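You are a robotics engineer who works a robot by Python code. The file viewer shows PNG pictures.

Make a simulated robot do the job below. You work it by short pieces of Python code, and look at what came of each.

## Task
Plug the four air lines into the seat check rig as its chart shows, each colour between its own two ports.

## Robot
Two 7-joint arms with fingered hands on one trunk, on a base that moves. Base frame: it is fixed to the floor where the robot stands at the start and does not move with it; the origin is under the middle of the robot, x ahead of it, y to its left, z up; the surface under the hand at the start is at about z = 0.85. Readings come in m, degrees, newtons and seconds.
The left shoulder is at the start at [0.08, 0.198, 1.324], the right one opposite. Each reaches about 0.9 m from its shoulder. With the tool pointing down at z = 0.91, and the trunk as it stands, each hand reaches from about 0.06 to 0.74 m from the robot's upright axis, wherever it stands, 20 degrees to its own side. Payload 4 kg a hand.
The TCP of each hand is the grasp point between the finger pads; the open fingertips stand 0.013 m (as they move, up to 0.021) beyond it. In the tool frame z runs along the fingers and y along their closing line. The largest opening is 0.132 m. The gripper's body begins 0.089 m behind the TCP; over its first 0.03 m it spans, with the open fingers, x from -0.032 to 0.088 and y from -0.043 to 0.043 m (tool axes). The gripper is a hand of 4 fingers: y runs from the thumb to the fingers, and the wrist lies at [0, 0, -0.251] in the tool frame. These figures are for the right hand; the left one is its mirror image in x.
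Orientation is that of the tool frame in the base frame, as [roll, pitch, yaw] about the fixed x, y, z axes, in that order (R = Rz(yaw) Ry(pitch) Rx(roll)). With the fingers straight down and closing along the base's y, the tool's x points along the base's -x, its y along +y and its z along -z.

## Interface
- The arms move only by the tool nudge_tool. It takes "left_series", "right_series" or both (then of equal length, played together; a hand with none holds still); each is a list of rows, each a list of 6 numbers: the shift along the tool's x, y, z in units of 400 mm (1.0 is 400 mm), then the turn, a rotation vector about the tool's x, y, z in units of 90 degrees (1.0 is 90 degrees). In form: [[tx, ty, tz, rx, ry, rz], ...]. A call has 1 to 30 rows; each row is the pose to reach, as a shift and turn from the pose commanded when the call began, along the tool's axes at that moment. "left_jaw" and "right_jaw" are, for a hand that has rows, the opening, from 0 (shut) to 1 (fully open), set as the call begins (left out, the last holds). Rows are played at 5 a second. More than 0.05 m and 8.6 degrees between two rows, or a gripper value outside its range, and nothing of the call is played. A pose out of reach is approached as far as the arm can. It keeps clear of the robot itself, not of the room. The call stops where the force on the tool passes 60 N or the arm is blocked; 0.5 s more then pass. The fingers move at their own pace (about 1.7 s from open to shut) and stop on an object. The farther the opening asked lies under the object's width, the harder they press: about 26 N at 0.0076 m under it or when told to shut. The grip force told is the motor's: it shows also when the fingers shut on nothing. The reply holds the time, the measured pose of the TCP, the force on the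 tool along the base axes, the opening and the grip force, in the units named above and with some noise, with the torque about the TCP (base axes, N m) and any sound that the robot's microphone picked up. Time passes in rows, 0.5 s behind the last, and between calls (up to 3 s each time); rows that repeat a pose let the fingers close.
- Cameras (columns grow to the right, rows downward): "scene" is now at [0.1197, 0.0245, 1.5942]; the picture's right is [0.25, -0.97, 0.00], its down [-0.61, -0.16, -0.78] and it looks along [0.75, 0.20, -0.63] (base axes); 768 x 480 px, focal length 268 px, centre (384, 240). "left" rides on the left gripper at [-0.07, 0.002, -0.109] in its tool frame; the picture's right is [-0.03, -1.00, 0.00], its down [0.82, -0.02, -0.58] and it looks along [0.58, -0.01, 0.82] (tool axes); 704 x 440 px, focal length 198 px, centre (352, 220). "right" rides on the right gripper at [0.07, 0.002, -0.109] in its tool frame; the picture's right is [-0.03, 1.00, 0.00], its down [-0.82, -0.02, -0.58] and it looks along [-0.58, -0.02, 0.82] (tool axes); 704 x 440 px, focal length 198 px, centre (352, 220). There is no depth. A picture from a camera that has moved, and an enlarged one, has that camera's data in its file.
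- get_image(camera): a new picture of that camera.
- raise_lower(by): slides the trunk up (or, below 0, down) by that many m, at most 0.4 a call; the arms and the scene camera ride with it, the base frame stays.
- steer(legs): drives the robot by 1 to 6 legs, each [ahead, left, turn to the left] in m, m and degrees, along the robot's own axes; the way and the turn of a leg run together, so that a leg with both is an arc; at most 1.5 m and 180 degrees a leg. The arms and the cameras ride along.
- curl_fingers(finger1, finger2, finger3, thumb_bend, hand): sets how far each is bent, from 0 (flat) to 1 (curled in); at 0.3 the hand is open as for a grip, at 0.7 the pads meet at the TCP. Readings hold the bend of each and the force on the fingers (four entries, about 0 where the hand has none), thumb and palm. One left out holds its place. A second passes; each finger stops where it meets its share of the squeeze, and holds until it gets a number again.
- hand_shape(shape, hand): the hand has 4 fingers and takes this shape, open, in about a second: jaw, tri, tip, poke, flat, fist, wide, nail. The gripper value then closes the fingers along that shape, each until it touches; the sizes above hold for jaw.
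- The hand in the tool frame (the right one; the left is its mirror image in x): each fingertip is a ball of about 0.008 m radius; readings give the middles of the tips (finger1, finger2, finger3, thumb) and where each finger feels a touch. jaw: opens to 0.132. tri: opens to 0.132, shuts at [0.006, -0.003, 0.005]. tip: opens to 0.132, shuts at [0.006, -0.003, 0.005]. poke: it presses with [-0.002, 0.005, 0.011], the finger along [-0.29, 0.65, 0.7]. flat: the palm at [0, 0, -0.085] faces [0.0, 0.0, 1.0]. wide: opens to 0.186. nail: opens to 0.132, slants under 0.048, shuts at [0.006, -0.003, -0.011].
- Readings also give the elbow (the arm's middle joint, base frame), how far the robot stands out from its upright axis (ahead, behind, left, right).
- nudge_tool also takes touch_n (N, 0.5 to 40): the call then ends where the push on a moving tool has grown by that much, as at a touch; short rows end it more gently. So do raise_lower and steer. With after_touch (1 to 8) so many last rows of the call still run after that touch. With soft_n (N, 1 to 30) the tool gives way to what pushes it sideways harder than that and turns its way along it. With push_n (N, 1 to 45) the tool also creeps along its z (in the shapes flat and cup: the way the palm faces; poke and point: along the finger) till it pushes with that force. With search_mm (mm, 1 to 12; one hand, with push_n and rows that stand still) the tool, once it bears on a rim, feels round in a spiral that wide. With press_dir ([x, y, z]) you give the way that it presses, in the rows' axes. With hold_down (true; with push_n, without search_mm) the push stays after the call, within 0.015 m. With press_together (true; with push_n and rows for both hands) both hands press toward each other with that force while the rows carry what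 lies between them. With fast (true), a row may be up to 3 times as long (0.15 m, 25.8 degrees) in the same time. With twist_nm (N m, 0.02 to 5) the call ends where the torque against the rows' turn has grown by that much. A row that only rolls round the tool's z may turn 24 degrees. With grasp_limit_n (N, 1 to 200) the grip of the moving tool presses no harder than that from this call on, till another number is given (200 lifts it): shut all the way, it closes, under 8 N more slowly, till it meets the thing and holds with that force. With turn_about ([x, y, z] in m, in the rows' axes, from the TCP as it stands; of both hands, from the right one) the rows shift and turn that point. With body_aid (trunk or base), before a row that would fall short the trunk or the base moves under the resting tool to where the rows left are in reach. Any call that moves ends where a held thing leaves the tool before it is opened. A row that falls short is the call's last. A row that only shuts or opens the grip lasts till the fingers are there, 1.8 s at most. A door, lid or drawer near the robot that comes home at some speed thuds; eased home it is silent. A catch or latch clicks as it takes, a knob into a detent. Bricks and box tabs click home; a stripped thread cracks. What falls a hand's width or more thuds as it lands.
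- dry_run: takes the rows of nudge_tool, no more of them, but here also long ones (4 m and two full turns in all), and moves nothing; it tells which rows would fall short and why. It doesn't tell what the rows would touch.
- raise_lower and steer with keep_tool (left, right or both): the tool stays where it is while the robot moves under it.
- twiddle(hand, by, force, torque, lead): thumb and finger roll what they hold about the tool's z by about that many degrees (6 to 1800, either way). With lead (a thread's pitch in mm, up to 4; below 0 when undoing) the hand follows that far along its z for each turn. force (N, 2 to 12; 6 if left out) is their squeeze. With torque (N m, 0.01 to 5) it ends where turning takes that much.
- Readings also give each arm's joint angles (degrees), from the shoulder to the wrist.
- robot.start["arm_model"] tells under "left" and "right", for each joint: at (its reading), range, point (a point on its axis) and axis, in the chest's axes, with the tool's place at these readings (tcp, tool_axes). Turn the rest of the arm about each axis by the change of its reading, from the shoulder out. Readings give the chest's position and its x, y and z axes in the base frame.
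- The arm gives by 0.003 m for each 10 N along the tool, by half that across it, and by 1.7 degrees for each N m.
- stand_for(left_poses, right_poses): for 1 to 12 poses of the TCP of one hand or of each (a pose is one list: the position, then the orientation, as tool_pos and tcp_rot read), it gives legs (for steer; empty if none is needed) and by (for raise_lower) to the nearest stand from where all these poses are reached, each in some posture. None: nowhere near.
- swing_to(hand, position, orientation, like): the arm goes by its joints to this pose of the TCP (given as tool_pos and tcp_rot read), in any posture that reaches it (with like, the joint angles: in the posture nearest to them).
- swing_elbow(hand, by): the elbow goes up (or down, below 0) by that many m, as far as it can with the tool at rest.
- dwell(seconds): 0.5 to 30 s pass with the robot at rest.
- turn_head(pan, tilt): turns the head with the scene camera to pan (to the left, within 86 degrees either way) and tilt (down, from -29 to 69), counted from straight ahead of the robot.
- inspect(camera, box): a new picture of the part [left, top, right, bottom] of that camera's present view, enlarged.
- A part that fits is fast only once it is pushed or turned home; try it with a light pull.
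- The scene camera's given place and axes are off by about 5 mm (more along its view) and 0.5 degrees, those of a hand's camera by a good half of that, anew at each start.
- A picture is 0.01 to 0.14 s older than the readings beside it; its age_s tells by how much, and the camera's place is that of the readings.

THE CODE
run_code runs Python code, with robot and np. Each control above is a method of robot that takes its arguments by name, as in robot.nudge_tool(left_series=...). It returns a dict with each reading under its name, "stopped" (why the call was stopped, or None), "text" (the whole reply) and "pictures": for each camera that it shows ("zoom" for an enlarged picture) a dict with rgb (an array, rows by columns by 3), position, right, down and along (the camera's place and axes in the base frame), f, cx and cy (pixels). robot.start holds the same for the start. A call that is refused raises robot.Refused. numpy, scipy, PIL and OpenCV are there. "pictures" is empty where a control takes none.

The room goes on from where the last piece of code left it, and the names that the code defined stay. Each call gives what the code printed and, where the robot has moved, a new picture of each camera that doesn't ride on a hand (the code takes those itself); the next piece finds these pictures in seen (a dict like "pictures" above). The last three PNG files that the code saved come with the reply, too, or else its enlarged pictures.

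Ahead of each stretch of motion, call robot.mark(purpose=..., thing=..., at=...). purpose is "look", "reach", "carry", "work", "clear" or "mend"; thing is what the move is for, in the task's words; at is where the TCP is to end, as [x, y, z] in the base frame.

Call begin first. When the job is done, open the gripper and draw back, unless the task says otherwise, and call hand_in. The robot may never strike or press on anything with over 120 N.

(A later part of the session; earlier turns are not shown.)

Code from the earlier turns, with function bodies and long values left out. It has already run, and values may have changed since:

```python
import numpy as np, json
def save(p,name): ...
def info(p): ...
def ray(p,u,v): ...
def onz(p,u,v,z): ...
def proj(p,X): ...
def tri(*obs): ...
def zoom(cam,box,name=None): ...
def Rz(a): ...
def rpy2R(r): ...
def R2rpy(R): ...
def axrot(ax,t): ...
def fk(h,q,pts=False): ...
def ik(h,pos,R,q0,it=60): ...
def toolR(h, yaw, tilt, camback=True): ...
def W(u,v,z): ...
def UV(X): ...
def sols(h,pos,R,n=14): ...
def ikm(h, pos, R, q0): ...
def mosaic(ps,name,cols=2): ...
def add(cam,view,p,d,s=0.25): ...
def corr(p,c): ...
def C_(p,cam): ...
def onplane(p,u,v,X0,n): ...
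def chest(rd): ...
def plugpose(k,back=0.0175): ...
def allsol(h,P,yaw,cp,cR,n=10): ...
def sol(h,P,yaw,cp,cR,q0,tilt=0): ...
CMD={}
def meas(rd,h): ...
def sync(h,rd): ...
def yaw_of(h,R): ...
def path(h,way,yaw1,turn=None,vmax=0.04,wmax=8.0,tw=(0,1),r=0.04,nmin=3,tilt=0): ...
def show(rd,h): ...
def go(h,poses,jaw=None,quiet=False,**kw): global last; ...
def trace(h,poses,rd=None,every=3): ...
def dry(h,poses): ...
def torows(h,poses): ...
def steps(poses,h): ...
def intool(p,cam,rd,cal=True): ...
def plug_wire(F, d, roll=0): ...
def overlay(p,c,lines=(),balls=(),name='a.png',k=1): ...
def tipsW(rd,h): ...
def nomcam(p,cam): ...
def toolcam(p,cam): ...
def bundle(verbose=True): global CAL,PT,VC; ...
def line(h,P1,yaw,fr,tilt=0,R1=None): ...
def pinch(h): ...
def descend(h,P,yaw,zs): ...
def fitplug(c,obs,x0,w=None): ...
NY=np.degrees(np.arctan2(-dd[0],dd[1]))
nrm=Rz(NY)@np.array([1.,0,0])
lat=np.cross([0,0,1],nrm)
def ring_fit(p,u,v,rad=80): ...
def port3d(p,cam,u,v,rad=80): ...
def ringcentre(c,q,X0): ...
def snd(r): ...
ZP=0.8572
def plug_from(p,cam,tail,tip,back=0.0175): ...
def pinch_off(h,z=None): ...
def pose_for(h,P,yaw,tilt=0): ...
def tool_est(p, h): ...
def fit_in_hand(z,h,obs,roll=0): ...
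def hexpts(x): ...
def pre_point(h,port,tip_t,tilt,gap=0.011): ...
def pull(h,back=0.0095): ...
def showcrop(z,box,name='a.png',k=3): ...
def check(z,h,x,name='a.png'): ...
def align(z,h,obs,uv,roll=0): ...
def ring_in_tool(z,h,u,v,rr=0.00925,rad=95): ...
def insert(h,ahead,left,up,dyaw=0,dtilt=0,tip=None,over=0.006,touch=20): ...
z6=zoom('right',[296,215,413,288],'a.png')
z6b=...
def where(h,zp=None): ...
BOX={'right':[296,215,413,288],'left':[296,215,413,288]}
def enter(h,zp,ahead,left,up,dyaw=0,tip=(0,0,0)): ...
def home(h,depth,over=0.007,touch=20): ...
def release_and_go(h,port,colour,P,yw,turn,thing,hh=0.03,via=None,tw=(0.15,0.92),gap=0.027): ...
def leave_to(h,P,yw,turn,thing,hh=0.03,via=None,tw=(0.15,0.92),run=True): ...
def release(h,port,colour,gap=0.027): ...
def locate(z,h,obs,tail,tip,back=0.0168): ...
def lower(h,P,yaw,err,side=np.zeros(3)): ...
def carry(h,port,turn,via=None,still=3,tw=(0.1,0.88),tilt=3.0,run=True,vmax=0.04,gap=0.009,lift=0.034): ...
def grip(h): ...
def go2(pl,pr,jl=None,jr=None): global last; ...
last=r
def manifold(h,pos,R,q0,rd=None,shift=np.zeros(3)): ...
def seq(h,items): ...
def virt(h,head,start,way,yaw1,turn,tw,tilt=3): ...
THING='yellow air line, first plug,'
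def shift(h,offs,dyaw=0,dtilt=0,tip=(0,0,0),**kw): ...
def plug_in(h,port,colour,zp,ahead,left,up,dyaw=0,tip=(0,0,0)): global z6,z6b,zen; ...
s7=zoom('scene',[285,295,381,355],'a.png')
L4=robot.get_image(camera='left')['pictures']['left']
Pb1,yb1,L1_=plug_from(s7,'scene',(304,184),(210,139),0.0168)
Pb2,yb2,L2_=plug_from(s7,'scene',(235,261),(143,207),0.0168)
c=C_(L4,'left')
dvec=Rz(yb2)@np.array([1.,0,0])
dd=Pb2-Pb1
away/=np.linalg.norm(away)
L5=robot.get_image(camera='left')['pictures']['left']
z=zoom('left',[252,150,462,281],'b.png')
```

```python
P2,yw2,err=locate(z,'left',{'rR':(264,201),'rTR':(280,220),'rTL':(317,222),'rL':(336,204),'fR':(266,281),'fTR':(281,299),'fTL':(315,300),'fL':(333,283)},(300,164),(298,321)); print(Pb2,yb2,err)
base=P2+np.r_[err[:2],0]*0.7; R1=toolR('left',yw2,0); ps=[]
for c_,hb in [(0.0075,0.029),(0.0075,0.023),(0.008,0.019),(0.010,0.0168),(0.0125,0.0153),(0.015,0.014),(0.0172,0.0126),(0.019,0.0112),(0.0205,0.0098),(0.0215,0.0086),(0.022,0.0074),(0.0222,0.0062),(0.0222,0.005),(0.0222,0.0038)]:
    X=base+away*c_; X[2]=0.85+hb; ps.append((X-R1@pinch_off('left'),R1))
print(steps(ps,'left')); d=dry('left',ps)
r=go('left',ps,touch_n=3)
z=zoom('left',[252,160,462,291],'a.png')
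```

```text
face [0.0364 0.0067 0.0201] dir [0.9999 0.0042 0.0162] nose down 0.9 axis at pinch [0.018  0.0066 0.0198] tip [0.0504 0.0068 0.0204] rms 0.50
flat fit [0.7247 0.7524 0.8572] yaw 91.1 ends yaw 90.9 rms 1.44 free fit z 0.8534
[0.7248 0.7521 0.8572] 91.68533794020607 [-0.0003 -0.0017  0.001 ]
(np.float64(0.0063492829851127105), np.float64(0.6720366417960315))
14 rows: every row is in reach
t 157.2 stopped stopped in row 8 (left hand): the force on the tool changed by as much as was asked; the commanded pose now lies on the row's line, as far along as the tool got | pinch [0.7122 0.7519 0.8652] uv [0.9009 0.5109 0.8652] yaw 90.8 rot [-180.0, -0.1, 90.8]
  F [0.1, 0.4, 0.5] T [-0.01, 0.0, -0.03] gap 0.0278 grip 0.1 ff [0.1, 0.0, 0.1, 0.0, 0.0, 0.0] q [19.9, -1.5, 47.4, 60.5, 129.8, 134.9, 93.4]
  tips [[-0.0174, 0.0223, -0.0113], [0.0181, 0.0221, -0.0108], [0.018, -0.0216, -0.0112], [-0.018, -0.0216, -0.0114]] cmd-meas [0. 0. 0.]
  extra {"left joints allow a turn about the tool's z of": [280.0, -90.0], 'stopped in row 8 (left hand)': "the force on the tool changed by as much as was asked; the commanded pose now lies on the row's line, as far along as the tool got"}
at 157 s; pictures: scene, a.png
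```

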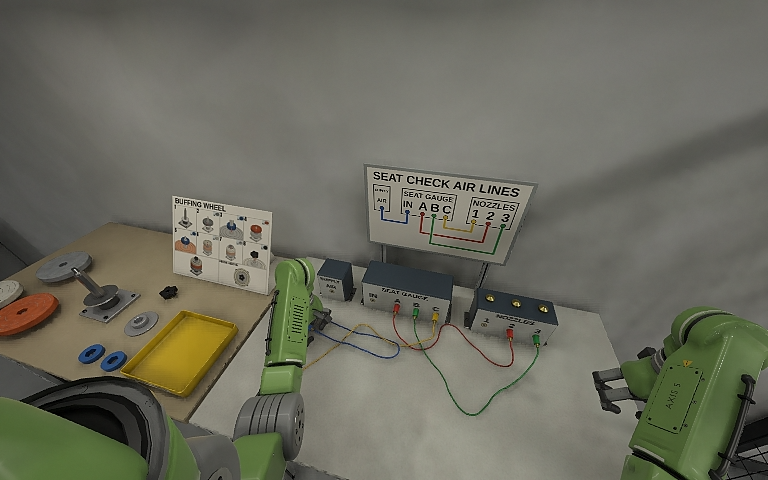

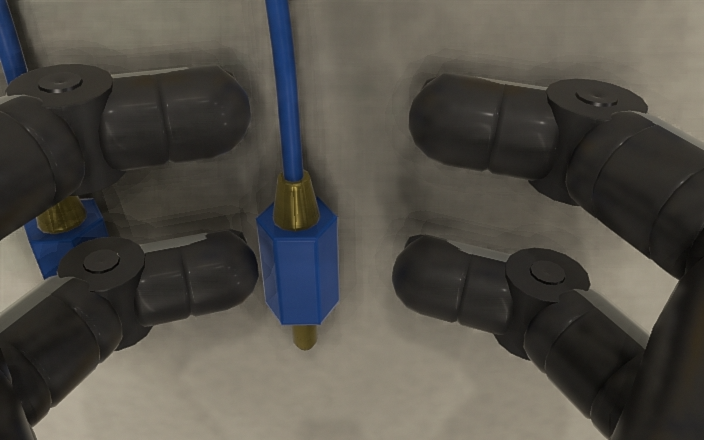

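```python
P3,yw3,err=locate(z,'left',{'rR':(257,221),'rTR':(278,240),'rTL':(318,238),'rL':(337,217),'fR':(265,305),'fTR':(283,324),'fTL':(320,323),'fL':(339,302)},(292,176),(305,343))
print('moved away',(P3-P2)@away,'hand away',(pinch('left')-P2)@away,'along',(P3-pinch('left'))@dvec)
P0=pinch('left'); R1=toolR('left',yaw_of('left',CMD['left'][1])+1.5,0); ps=[]
for c_,hb in [(0.002,0.0145),(0.004,0.0132),(0.0055,0.0118),(0.007,0.0104),(0.008,0.009),(0.0087,0.0078),(0.009,0.0066),(0.009,0.0054),(0.009,0.0042)]:
    X=P0+away*c_; X[2]=0.85+hb; ps.append((X-R1@pinch_off('left'),R1))
r=go('left',ps,touch_n=4.5)
z=zoom('left',[252,160,462,291],'a.png')
```

```text
face [0.0381 0.0054 0.0018] dir [ 0.9985 -0.0435 -0.0319] nose down -1.8 axis at pinch [0.018  0.0063 0.0024] tip [0.052  0.0048 0.0013] rms 0.78
flat fit [0.7168 0.7504 0.8572] yaw 93.6 ends yaw 94.4 rms 1.92 free fit z 0.8522
moved away 0.007927117386049714 hand away 0.012730734509300897 along -0.0016277132736345207
t 159.5 stopped stopped in row 9 (left hand): the force on the tool changed by as much as was asked; the commanded pose now lies on the row's line, as far along as the tool got | pinch [0.7016 0.7499 0.8581] uv [0.8902 0.512  0.8581] yaw 92.4 rot [-179.9, -0.1, 92.4]
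  F [-0.4, -0.1, 1.5] T [0.0, -0.02, -0.04] gap 0.0276 grip 0.0 ff [0.0, 1.2, 0.5, 0.0, 0.2, 0.0] q [20.4, -2.9, 46.8, 62.0, 130.2, 134.2, 94.8]
  tips [[-0.0174, 0.0223, -0.0113], [0.0181, 0.021, -0.0113], [0.018, -0.0216, -0.0112], [-0.0189, -0.0213, -0.011]] cmd-meas [0. 0. 0.]
  extra {'left_touch': [None, [0.0182, 0.0171, -0.0025], [0.0181, -0.0172, -0.0022], None], "left joints allow a turn about the tool's z of": [280.0, -80.0], 'stopped in row 9 (left hand)': "the force on the tool changed by as much as was asked; the commanded pose now lies on the row's line, as far along as the tool got"}
at 160 s; pictures: scene, a.png
```

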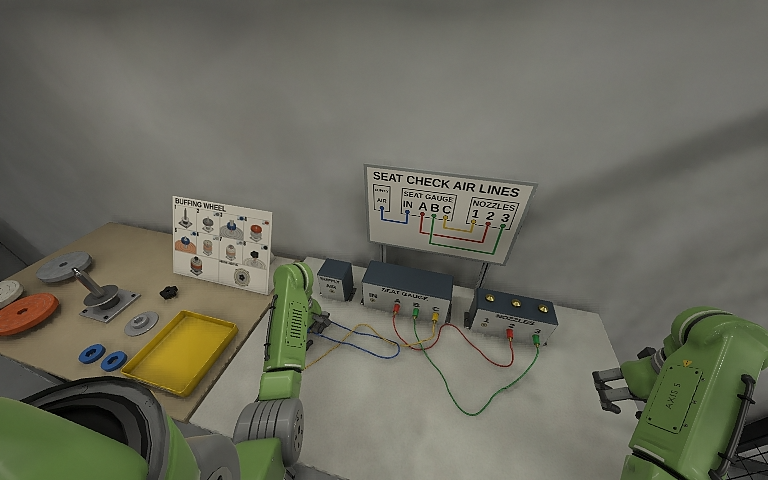

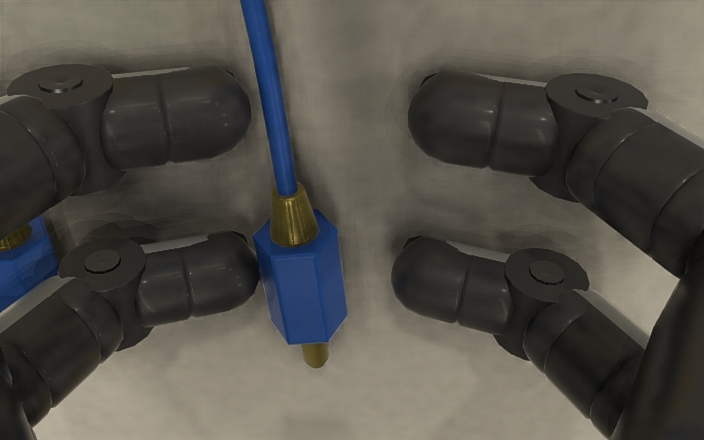

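```python
def carry(h,port,turn,via=None,still=3,tw=(0.1,0.88),tilt=2.0,run=True,vmax=0.04,gap=0.009,lift=0.034,tipz=-0.0075):
    p,R=CMD[h]; sg=-1 if h=='right' else 1
    pre=pre_point(h,port,[sg*0.049,0,tipz],tilt,gap)
    head=[(p,R)]*still+[(p+[0,0,0.003],R),(p+[0,0,0.010],R)]
    CMD[h]=head[-1]; P0=pinch(h); dirv=(via[0] if via else pre-nrm*0.05)-P0; dirv[2]=0; dirv/=np.linalg.norm(dirv)
    way=[P0+dirv*0.008+[0,0,lift]]+(via or [])+[pre-nrm*0.05,pre]
    ps=path(h,way,NY,turn=turn,tw=tw,tilt=tilt,vmax=vmax); CMD[h]=(p,R); ps=head+ps
    print(len(ps),steps(ps,h))
    dps=ps[still:]+[(ps[-1][0]+nrm*0.031,ps[-1][1])]
    d=dry(h,dps[-30:])
    if run and 'every row' in d['text'] and len(ps)<=30:
        robot.mark(purpose='carry',thing=THING+' to port '+port,at=ps[-1][0].tolist())
        return go(h,ps)
    return ps
THING='blue air line, first plug,'
p,R=CMD['left']; Pp_=pinch('left'); ps=[]
for a in (1,2.5,4,4):
    Rn=Rz(a)@R; ps.append((Pp_-Rn@pinch_off('left'),Rn))
r=go('left',ps,jaw=0.0)
r=carry('left','IN',-80,still=4,tw=(0.15,0.85))
L6=robot.get_image(camera='left')['pictures']['left']; save(L6,'a.png')
z=zoom('left',BOX['left'],'b.png')
zs=zoom('scene',[240,280,464,420],'c.png')
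```

```text
t 160.8 stopped None | pinch [0.7024 0.7501 0.8583] uv [0.891  0.512  0.8583] yaw 96.5 rot [-179.8, 0.3, 96.5]
  F [0.3, -0.1, 1.1] T [-0.05, 0.01, 0.01] gap 0.0088 grip 0.1 ff [0.7, 0.1, 0.2, 0.0, 0.3, 0.0] q [20.5, -2.3, 46.0, 62.2, 130.1, 134.7, 98.4]
  tips [[-0.0182, 0.008, -0.011], [0.0182, 0.016, -0.0109], [0.0175, -0.0156, -0.0113], [-0.0173, -0.0103, -0.0108]] cmd-meas [-0.0003 -0.0003 -0.0005]
  extra {'left_touch': [[-0.0177, 0.0084, -0.0036], None, None, [-0.0177, -0.0097, -0.0026]], "left joints allow a turn about the tool's z of": [290.0, -80.0]}
20 (np.float64(0.025601896183417287), np.float64(7.8146073170595125))
17 rows: every row is in reach
t 165.4 stopped None | pinch [0.8405 0.6123 0.9046] uv [0.9828 0.3398 0.9046] yaw 16.8 rot [179.7, -1.8, 16.8]
  F [-0.4, 0.9, -0.7] T [-0.01, -0.01, 0.0] gap 0.0012 grip 26.2 ff [0.0, 23.0, 24.3, 0.0, 0.1, 0.0] q [-0.3, 5.2, 53.7, 47.9, 131.5, 132.5, 41.0]
  tips [[-0.0178, 0.0025, -0.0115], [0.0177, 0.0128, -0.0122], [0.0182, -0.0134, -0.0117], [-0.0188, -0.0049, -0.0128]] cmd-meas [ 0.0002  0.     -0.0014]
  extra {'left_touch': [None, [0.0208, 0.0076, -0.0081], [0.019, -0.0075, -0.0085], None], "left joints allow a turn about the tool's z of": [220.0, -140.0]}
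at 165 s; pictures: scene, a.png, b.png, c.png
```

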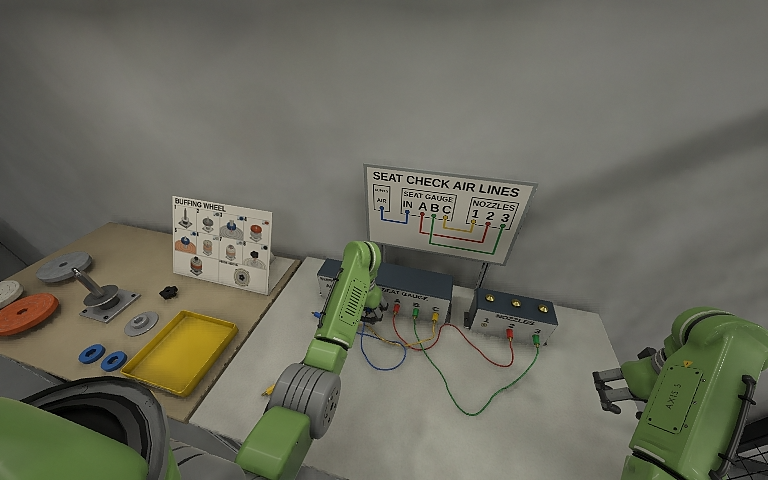

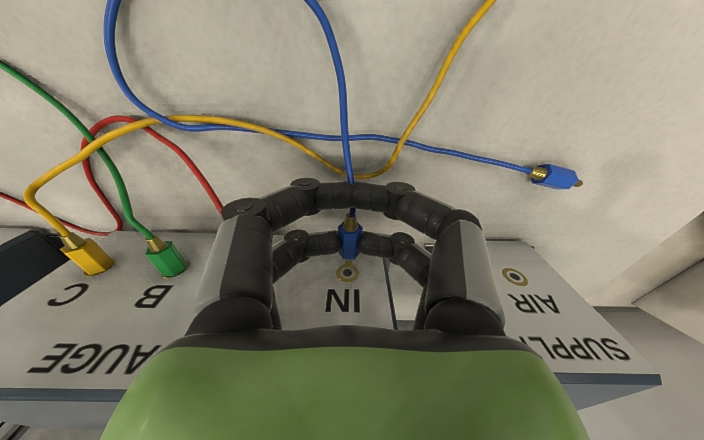

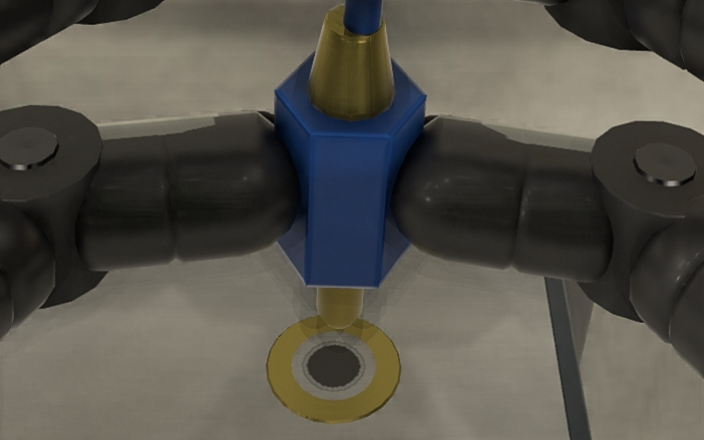

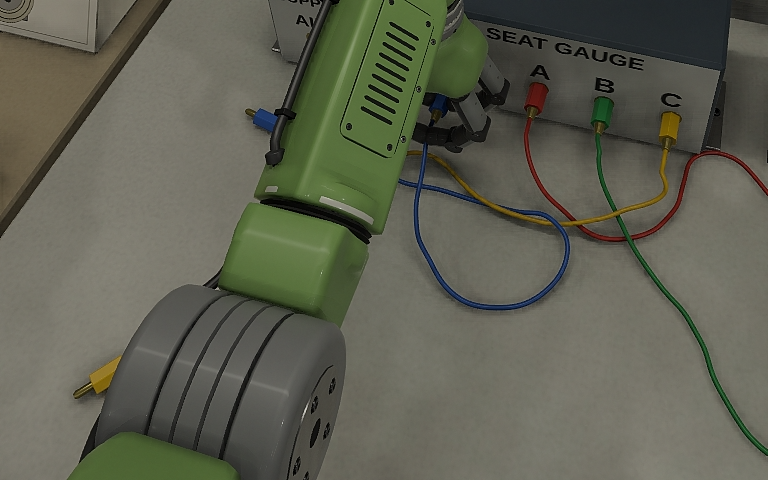

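```python
xin,Xs,Xz,uv=align(z,'left',{'rR':(275,92),'rTR':(309,136),'rTL':(389,137),'rL':(427,96),'fR':(274,239),'fTR':(305,287),'fTL':(379,287),'fL':(413,243)},(333.5,366))
print(PT['IN'],tool_est(z,'left')[0],last['left_tool_pos'],CMD['left'][0])
```

```text
face [ 0.0327 -0.0001 -0.0056] dir [0.9985 0.0067 0.0536] nose down 3.1 axis at pinch [ 0.018  -0.0002 -0.0064] tip [ 0.0466  0.     -0.0049] rms 1.06
ring px [333.2088 365.6426] by size [ 0.0593  0.0007 -0.0027] by height [ 0.0551  0.0007 -0.0062] radius by height 0.00895 world [0.8772 0.6236 0.8997]
plug axis vs port: left -0.2 up -1.3 deg
port - tip: ahead 0.0127 left -0.0006 up -0.0018
port - tip: ahead 0.0084 left -0.0007 up 0.0016
[0.8793 0.6235 0.8999] [0.8245 0.6084 0.8918] [0.8238, 0.6069, 0.8921] [0.824  0.6069 0.8907]
at 165 s; pictures: a.png
```

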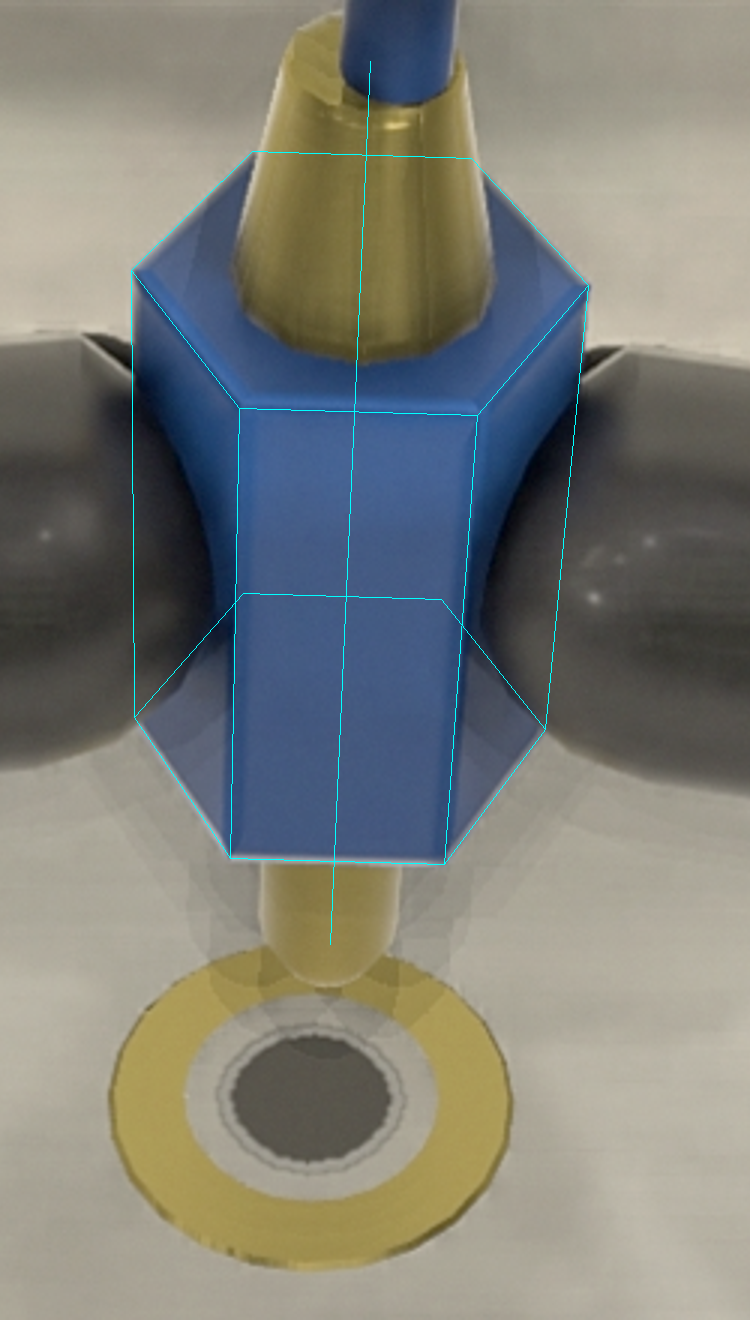

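```python
def enter(h,zp,ahead,left,up,dyaw=0,tip=(0,0,0),dtilt=0):
    p0=where(h,zp); p,R=CMD[h]; tip=np.array(tip,float); T0=p+R@tip; side=lat*left+np.array([0,0,up]); tip0=p0+tool_est(zp,h)[1]@tip
    n=max(2,int(np.ceil(ahead/0.0025))); fw=list(np.linspace(0,ahead,n+1)[1:])+[ahead+f for f in (0.0015,0.003,0.0045,0.006)]; ps=[]
    for i,f in enumerate(fw):
        g=min(1,(i+1)/max(1,n-2)); Rn=Rz(dyaw*g)@axrot(lat,-np.radians(dtilt*g))@R; ps.append((T0+side*g+nrm*f-Rn@tip,Rn))
    r=go(h,ps,touch_n=4); zz=zoom(h,BOX[h]); dlt=where(h,zz)+tool_est(zz,h)[1]@tip-tip0
    depth=dlt@nrm-ahead; print('depth %.4f  tip moved left %.4f up %.4f'%(depth,dlt@lat,dlt[2]),'F along %.1f'%(np.array(r[h+'_ft_force'])@nrm))
    return depth,zz
def finish(h,port,colour,depth):
    global z6,z6b
    r=home(h,depth,over=0.0068); z6=zoom(h,BOX[h],'b.png')
    if not snd(r): print('NO SNAP'); return False
    F=-np.array(r[h+'_ft_force'])@nrm
    robot.mark(purpose='work',thing='light pull on the %s plug in port %s'%(colour,port),at=(meas(last,h)[0]-nrm*0.001).tolist())
    r=pull(h,back=(0.0016 if r['stopped'] else 0.0033)+0.00036*F); z6b=zoom(h,BOX[h],'c.png'); return True
def plug_in(h,port,colour,zp,ahead,left,up,dyaw=0,tip=(0,0,0),dtilt=0):
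    global zen
    robot.mark(purpose='work',thing='press the %s plug home in port %s'%(colour,port),at=(meas(last,h)[0]+nrm*(ahead+0.014)).tolist())
    depth,zen=enter(h,zp,ahead,left,up,dyaw,tip,dtilt); save(zen,'a.png')
    if depth<0.0028: print('NOT IN'); return False
    return finish(h,port,colour,depth)
ok=plug_in('left','IN','blue',z,0.0124,-0.0006,-0.0007,tip=hexpts(xin)['tip'],dtilt=1.4)
```

```text
t 167.5 stopped None | pinch [0.8565 0.6181 0.9033] uv [0.9998 0.3407 0.9033] yaw 16.8 rot [179.7, -3.4, 16.8]
  F [-3.2, -0.9, -0.1] T [0.01, -0.02, -0.03] gap 0.0011 grip 25.8 ff [0.0, 23.4, 25.0, 0.1, 0.0, 0.1] q [-0.2, 8.4, 50.2, 47.6, 134.2, 128.8, 43.5]
  tips [[-0.0178, 0.0025, -0.0115], [0.0177, 0.0128, -0.0122], [0.0182, -0.0134, -0.0117], [-0.0188, -0.0049, -0.0128]] cmd-meas [ 0.0018 -0.0011 -0.0014]
  extra {'left_touch': [None, [0.0206, 0.0069, -0.008], [0.0181, -0.0078, -0.0083], None], "left joints allow a turn about the tool's z of": [220.0, -140.0]}
depth 0.0044  tip moved left 0.0001 up -0.0001 F along -3.3
t 169.6 stopped None | pinch [0.8673 0.6189 0.9029] uv [1.0104 0.3383 0.9029] yaw 16.9 rot [179.5, -3.5, 16.9]
  F [-20.6, -6.7, 3.5] T [0.08, -0.24, 0.03] gap 0.0011 grip 25.8 ff [0.0, 24.7, 26.4, 0.1, 0.0, 0.0] q [-0.2, 12.5, 47.1, 44.6, 136.1, 125.8, 45.5]
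  tips [[-0.0178, 0.0025, -0.0115], [0.0177, 0.0128, -0.0122], [0.0182, -0.0134, -0.0117], [-0.0188, -0.0049, -0.0128]] cmd-meas [ 0.0066  0.0029 -0.001 ]
  extra {'left_touch': [None, [0.0202, 0.0078, -0.0075], [0.019, -0.0084, -0.0085], None], "left joints allow a turn about the tool's z of": [220.0, -130.0], 'heard': 'snap'}
advance 0.0106 of 0.0096 F along -21.7 ['heard: snap']
t 170.7 stopped None | pinch [0.8668 0.6189 0.9033] uv [1.0099 0.3384 0.9033] yaw 16.8 rot [179.8, -3.6, 16.8]
  F [6.1, 1.1, 1.8] T [-0.02, 0.03, 0.02] gap 0.001 grip 25.7 ff [0.0, 24.4, 26.1, 0.0, 0.0, 0.0] q [-0.2, 10.4, 48.9, 46.0, 135.3, 126.9, 44.7]
  tips [[-0.0178, 0.0025, -0.0115], [0.0177, 0.0128, -0.0122], [0.0182, -0.0134, -0.0117], [-0.0188, -0.0049, -0.0128]] cmd-meas [-0.0035 -0.0004 -0.0013]
  extra {'left_mean force': [4.61, 0.98, 1.12], 'left_touch': [None, [0.02, 0.0071, -0.0073], [0.0188, -0.008, -0.0085], None], 'right_mean force': [-0.28, -0.07, 0.51], "left joints allow a turn about the tool's z of": [220.0, -130.0]}
moved -0.0005 F along 4.7 []
at 171 s; pictures: scene, a.png, b.png, c.png
```

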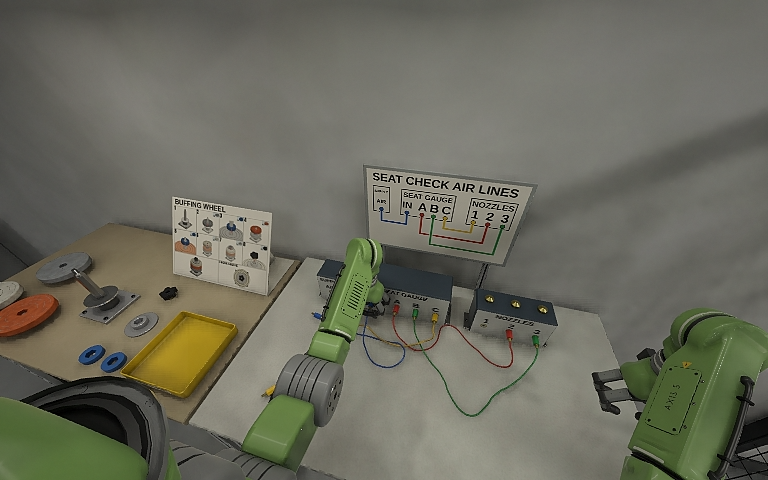

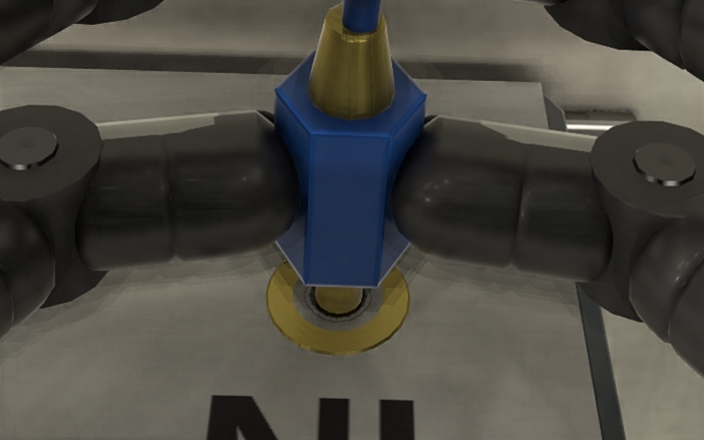

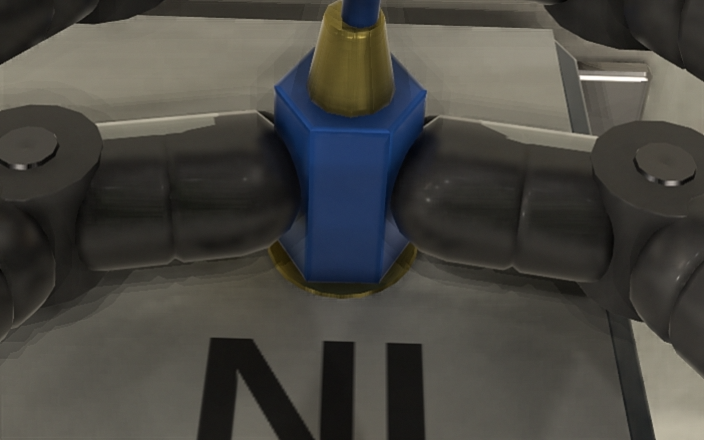

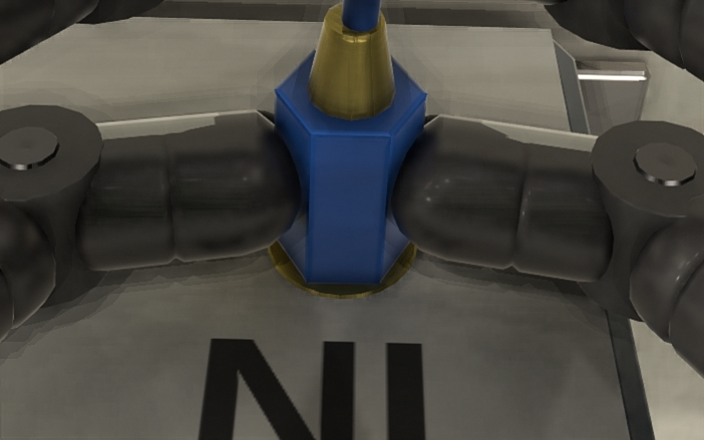

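```python
ct=toolcam(L5,'left')
for uv in [(178,218),(181,240),(183,290),(510,240),(511,290),(500,218)]: print(uv,onplane(ct,*uv,np.array([-0.018,0,0]),np.array([1.,0,0])),onplane(ct,*uv,np.array([-0.024,0,0]),np.array([1.,0,0])))
zb_=zoom('left',[500,105,617,178],'a.png')
def clearance(h,poses,ext=0.071):
    sg=-1 if h=='right' else 1
    pts=np.array([[sg*sx,sy*y,z_] for sx in (0.029,-0.029) for sy in (1,-1) for y,z_ in ((ext,-0.047),(0.051,-0.019),(0.02,-0.011))]+[[sg*0.035,sy*0.045,-0.09] for sy in (1,-1)])
    out=[]
    for p,R in poses:
        X=p+pts@R.T; m=X[:,2]<0.985
        out.append(((PT['AIR']-X[m])@nrm).min() if m.any() else 1)
    return np.round(out,3)
dvec=Rz(yb1)@np.array([1.,0,0]); away=np.cross([0,0,1],dvec); print(UV(away))
hov=Pb1+away*0.008+[0,0,0.028]
ps=path('left',[pinch('left')-nrm*0.02+[0,0,0.045],W(0.935,0.41,0.945),hov+[0,0,0.035],hov],yb1,tw=(0.25,0.92))
print(clearance('left',ps)); d=dry('left',ps)
print(clearance('left',[pose_for('left',Pb1+away*0.0035,yb1)]))
```

```text
(178, 218) [-0.018   0.0778 -0.0383] [-0.024   0.0692 -0.0466]
(181, 240) [-0.018   0.0664 -0.0529] [-0.024   0.059  -0.0596]
(183, 290) [-0.018   0.0504 -0.0752] [-0.024   0.0449 -0.0793]
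(510, 240) [-0.018  -0.0677 -0.048 ] [-0.024  -0.0598 -0.0553]
(511, 290) [-0.018  -0.0513 -0.073 ] [-0.024  -0.0454 -0.0774]
(500, 218) [-0.018  -0.0738 -0.0313] [-0.024  -0.0653 -0.0404]
[-0.9784  0.2069  0.    ]
[0.011 0.027 0.043 0.044 0.042 0.039 0.034 0.029 0.023 0.018 0.013 0.01
 0.009 0.009]
14 rows: every row is in reach
[0.005]
at 171 s; pictures: scene, a.png
```

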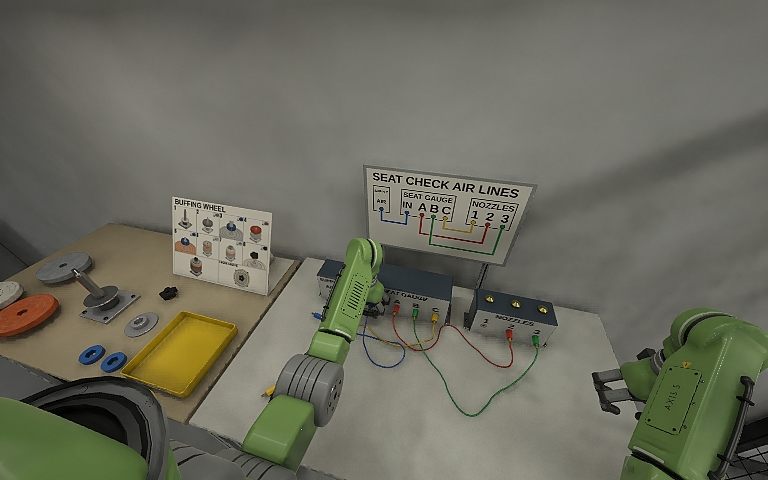

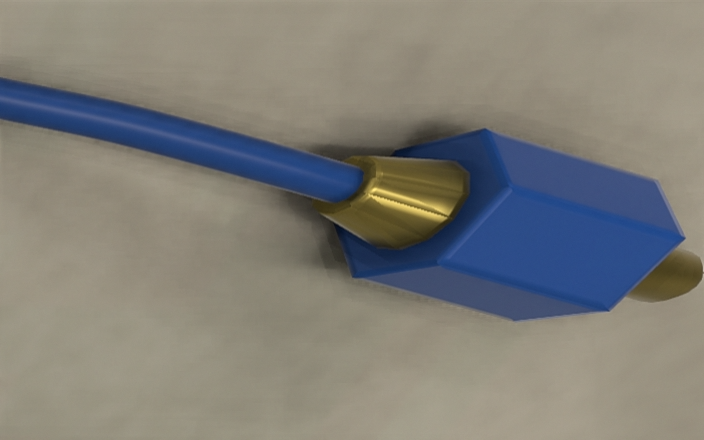

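```python
print(UV(onz(C_(zb_,'left'),345,186,ZP)),UV(Pb1-dvec*0.0168))
if np.linalg.norm(onz(C_(zb_,'left'),345,186,ZP)-(Pb1-dvec*0.0168))<0.008:
    r=release('left','IN','blue',gap=0.026)
    ps=path('left',[pinch('left')-nrm*0.02+[0,0,0.045],W(0.935,0.41,0.945),hov+[0,0,0.035],hov],yb1,tw=(0.25,0.92))
    robot.mark(purpose='reach',thing='blue air line, second plug',at=pose_for('left',Pb1,yb1)[0].tolist())
    r=go('left',ps)
    L7=robot.get_image(camera='left')['pictures']['left']; save(L7,'a.png')
    z=zoom('left',[252,150,462,281],'b.png')
    zs=zoom('scene',[275,250,403,330],'c.png')
```

```text
[0.9498 0.4784 0.8572] [0.9469 0.48   0.8572]
gap 0.0233 [0.0, -0.5, -0.3] [0.0, 0.1, 0.0, 0.0, 0.0, 0.1]
t 174.9 stopped None | pinch [0.7577 0.7534 0.8862] uv [0.9448 0.4989 0.8862] yaw 94.9 rot [-180.0, 0.7, 94.9]
  F [-0.7, 0.2, 0.0] T [0.0, 0.02, 0.03] gap 0.0266 grip 0.1 ff [0.1, 0.0, 0.0, 0.1, 0.0, 0.1] q [17.0, 10.7, 39.0, 57.3, 128.9, 136.8, 99.0]
  tips [[-0.019, 0.0206, -0.011], [0.0175, 0.0217, -0.0116], [0.0178, -0.0201, -0.0114], [-0.0193, -0.0206, -0.0101]] cmd-meas [-0.001  -0.0016 -0.0003]
  extra {"left joints allow a turn about the tool's z of": [280.0, -80.0]}
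at 175 s; pictures: scene, a.png, b.png, c.png
```

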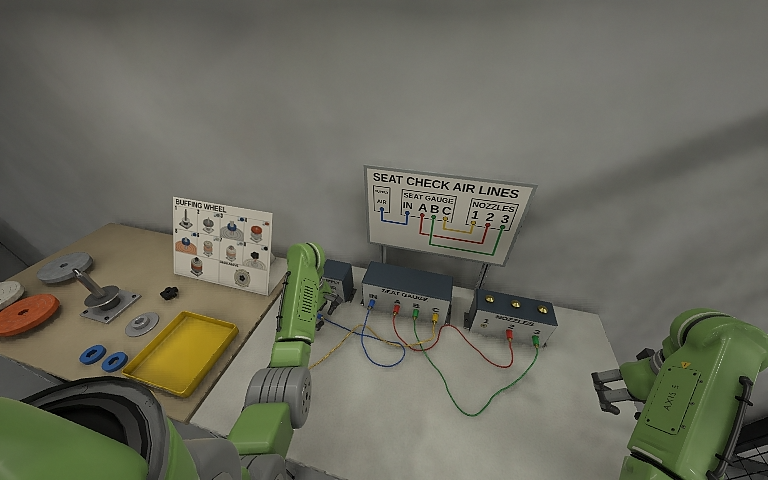

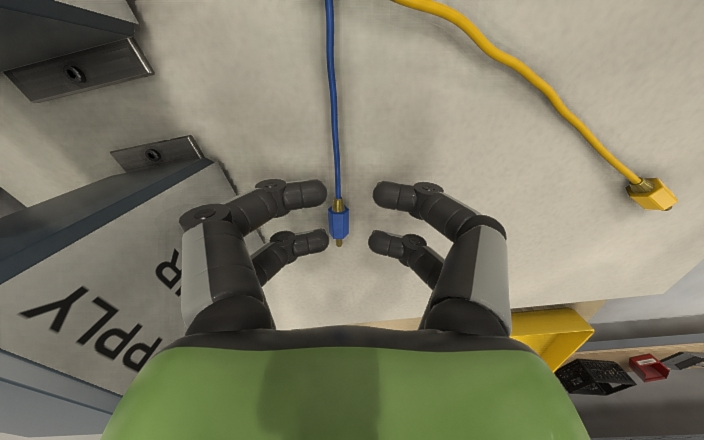

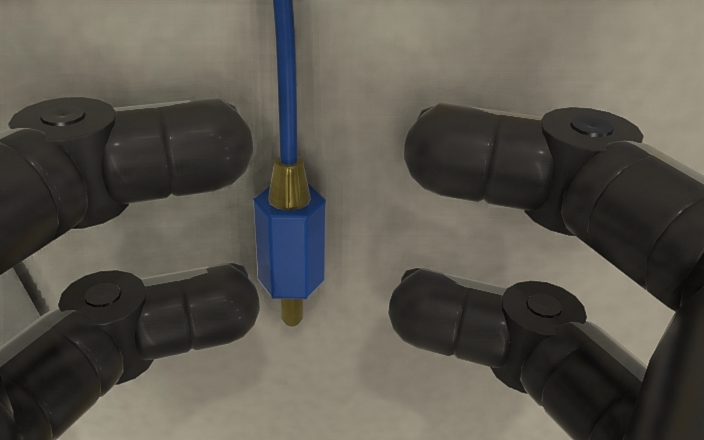

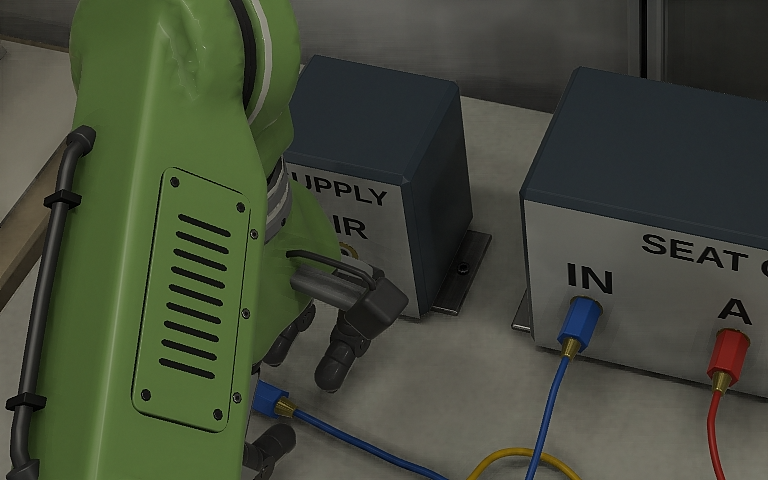

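```python
P2,yw2,err=locate(z,'left',{'rR':(254,200),'rTR':(270,218),'rTL':(308,218),'rL':(326,200),'fR':(258,280),'fTR':(273,298),'fTL':(307,298),'fL':(325,280)},(289,162),(291,320),back=0.0163); print(UV(P2),yw2-NY,err)
print(clearance('left',[pose_for('left',P2+away*0.0047,yw2)]))
r=lower('left',P2,yw2,err,side=away*0.0047)
z=zoom('left',[252,160,462,291],'a.png')
```

```text
face [0.0358 0.0088 0.0199] dir [ 0.9999 -0.008   0.0087] nose down 0.5 axis at pinch [0.018  0.0089 0.0197] tip [0.0498 0.0087 0.02  ] rms 0.38
flat fit [0.7656 0.7529 0.8572] yaw 95.6 ends yaw 95.3 rms 1.24 free fit z 0.8542
[0.9523 0.4961 0.8572] 78.78077041866996 [-0.001  -0.0022  0.0001]
[0.004]
(np.float64(0.006000000000000005), np.float64(0.22290840153406552))
13 rows: every row is in reach
t 177.8 stopped stopped in row 12 (left hand): the force on the tool changed by as much as was asked; the commanded pose now lies on the row's line, as far along as the tool got | pinch [0.7619 0.7525 0.8589] uv [0.9486 0.4968 0.8589] yaw 95.5 rot [-179.9, 0.6, 95.5]
  F [0.9, 0.2, 1.4] T [0.02, 0.03, 0.03] gap 0.0267 grip 0.2 ff [0.0, 0.7, 0.7, 0.0, 0.1, 0.1] q [16.4, 12.4, 33.6, 57.5, 133.1, 130.6, 104.2]
  tips [[-0.019, 0.0206, -0.011], [0.0175, 0.0217, -0.0116], [0.0178, -0.0201, -0.0114], [-0.0193, -0.0206, -0.0101]] cmd-meas [0. 0. 0.]
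  extra {'left_touch': [None, [0.0235, 0.0173, -0.003], [0.0234, -0.0158, -0.0029], None], "left joints allow a turn about the tool's z of": [290.0, -70.0], 'stopped in row 12 (left hand)': "the force on the tool changed by as much as was asked; the commanded pose now lies on the row's line, as far along as the tool got"}
at 178 s; pictures: scene, a.png
```

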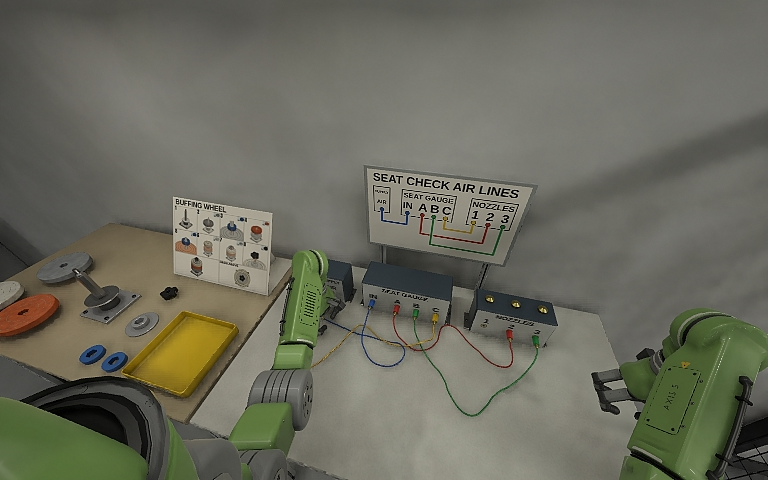

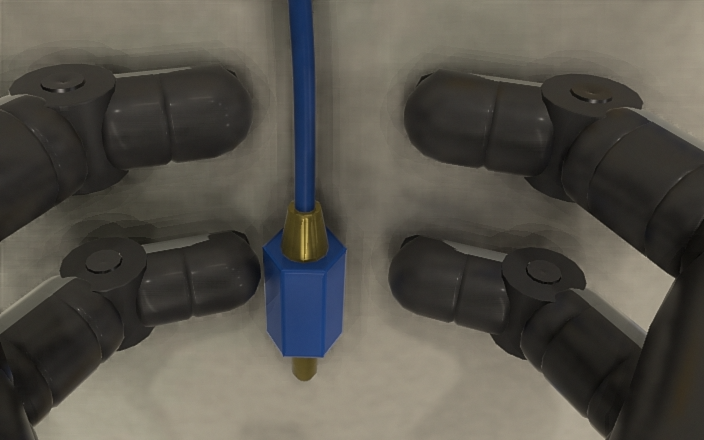

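```python
THING='blue air line, second plug,'
r=grip('left')
h='left'; p,R=CMD[h]; pre=pre_point(h,'AIR',[0.0485,0,-0.0068],2.5,0.009)
head=[(p,R)]*3+[(p+[0,0,0.003],R),(p+[0,0,0.010]-nrm*0.001,R)]
CMD[h]=head[-1]; ps=path(h,[W(0.942,0.488,pre[2]-0.003),pre-nrm*0.028,pre],NY,turn=-79,tw=(0.0,0.72),tilt=2.5,r=0.02,vmax=0.02); CMD[h]=(p,R); ps=head+ps
cl=clearance(h,ps,ext=0.066); print(len(ps),steps(ps,h),cl); d=dry(h,ps[3:]+[(ps[-1][0]+nrm*0.031,ps[-1][1])])
if 'every row' in d['text'] and cl.min()>0.006:
    robot.mark(purpose='carry',thing=THING+' to port AIR',at=ps[-1][0].tolist())
    r=go(h,ps)
    L8=robot.get_image(camera='left')['pictures']['left']; save(L8,'a.png')
    z=zoom('left',BOX['left'],'b.png')
```

```text
t 179.3 stopped None | pinch [0.7606 0.7512 0.8582] uv [0.947  0.496  0.8582] yaw 95.5 rot [-179.9, 0.7, 95.5]
  F [-0.7, 0.2, 3.3] T [-0.04, 0.0, -0.01] gap 0.0044 grip 8.9 ff [0.8, 0.2, 0.1, 0.0, 2.1, 0.0] q [16.5, 12.5, 33.6, 57.4, 133.1, 130.7, 104.1]
  tips [[-0.018, 0.006, -0.009], [0.0185, 0.0162, -0.0101], [0.0172, -0.0157, -0.0105], [-0.019, -0.009, -0.0087]] cmd-meas [ 0.0007  0.0014 -0.0005]
  extra {'left_mean force': [-0.07, -0.25, 1.88], 'left_touch': [[-0.0178, 0.0057, -0.0024], None, None, [-0.0159, -0.0066, -0.0022]], 'right_mean force': [0.07, -0.01, -0.06], "left joints allow a turn about the tool's z of": [290.0, -70.0]}
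18 (np.float64(0.01285092828908524), np.float64(7.916356345513313)) [0.009 0.009 0.009 0.009 0.01  0.01  0.012 0.015 0.019 0.024 0.03  0.036
 0.041 0.046 0.047 0.044 0.031 0.026]
16 rows: every row is in reach
t 184.2 stopped None | pinch [0.8004 0.744  0.9041] uv [0.983  0.4775 0.9041] yaw 16.8 rot [-179.6, -2.6, 16.8]
  F [-0.4, -0.4, 0.5] T [-0.01, -0.01, 0.01] gap 0.0006 grip 26.3 ff [0.0, 22.5, 22.7, 0.0, 0.0, 0.1] q [15.7, 10.7, 46.9, 48.3, 133.6, 129.7, 26.9]
  tips [[-0.0182, 0.0044, -0.0093], [0.0175, 0.0131, -0.0121], [0.0181, -0.0127, -0.0112], [-0.0177, -0.008, -0.0096]] cmd-meas [ 0.0001  0.0021 -0.0007]
  extra {'left_touch': [None, [0.0191, 0.0085, -0.0059], [0.0178, -0.0069, -0.0063], None], "left joints allow a turn about the tool's z of": [210.0, -150.0]}
at 184 s; pictures: scene, a.png, b.png
```

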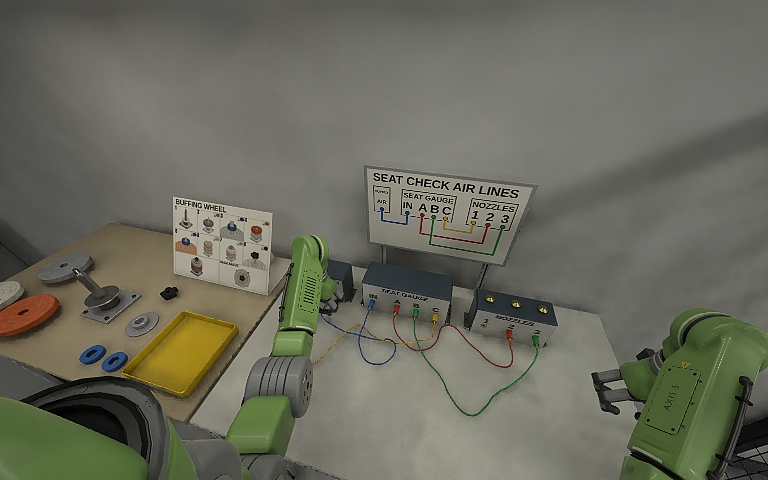

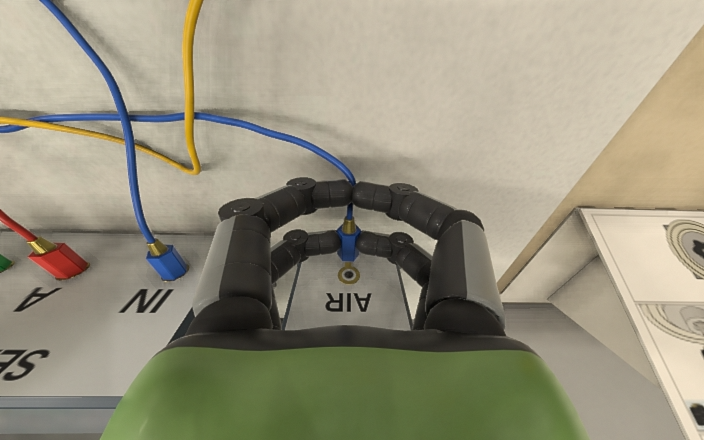

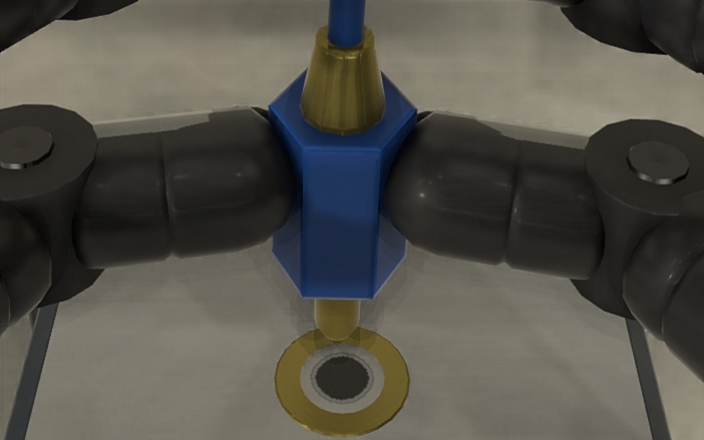

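```python
xin,Xs,Xz,uv=align(z,'left',{'rR':(268,107),'rTR':(303,149),'rTL':(381,151),'rL':(418,111),'fR':(272,252),'fTR':(302,298),'fTL':(373,299),'fL':(406,255)},(342,378))
print(PT['AIR'],tool_est(z,'left')[0],last['left_tool_pos'],CMD['left'][0])
```

```text
face [ 0.0362  0.0004 -0.0042] dir [ 0.9993 -0.0027  0.0361] nose down 2.1 axis at pinch [ 0.018   0.0005 -0.0049] tip [ 0.0502  0.0004 -0.0037] rms 0.72
ring px [341.7047 378.03  ] by size [ 0.0607 -0.0005 -0.0036] by height [ 0.057  -0.0005 -0.0067] radius by height 0.00899 world [0.838  0.7564 0.8997]
plug axis vs port: left 0.3 up 0.5 deg
port - tip: ahead 0.0104 left 0.0009 up 0.0004
port - tip: ahead 0.0066 left 0.0009 up 0.0033
[0.8387 0.7578 0.8999] [0.784  0.7396 0.8905] [0.7838, 0.7393, 0.8917] [0.7839 0.7414 0.891 ]
at 184 s; pictures: a.png
```

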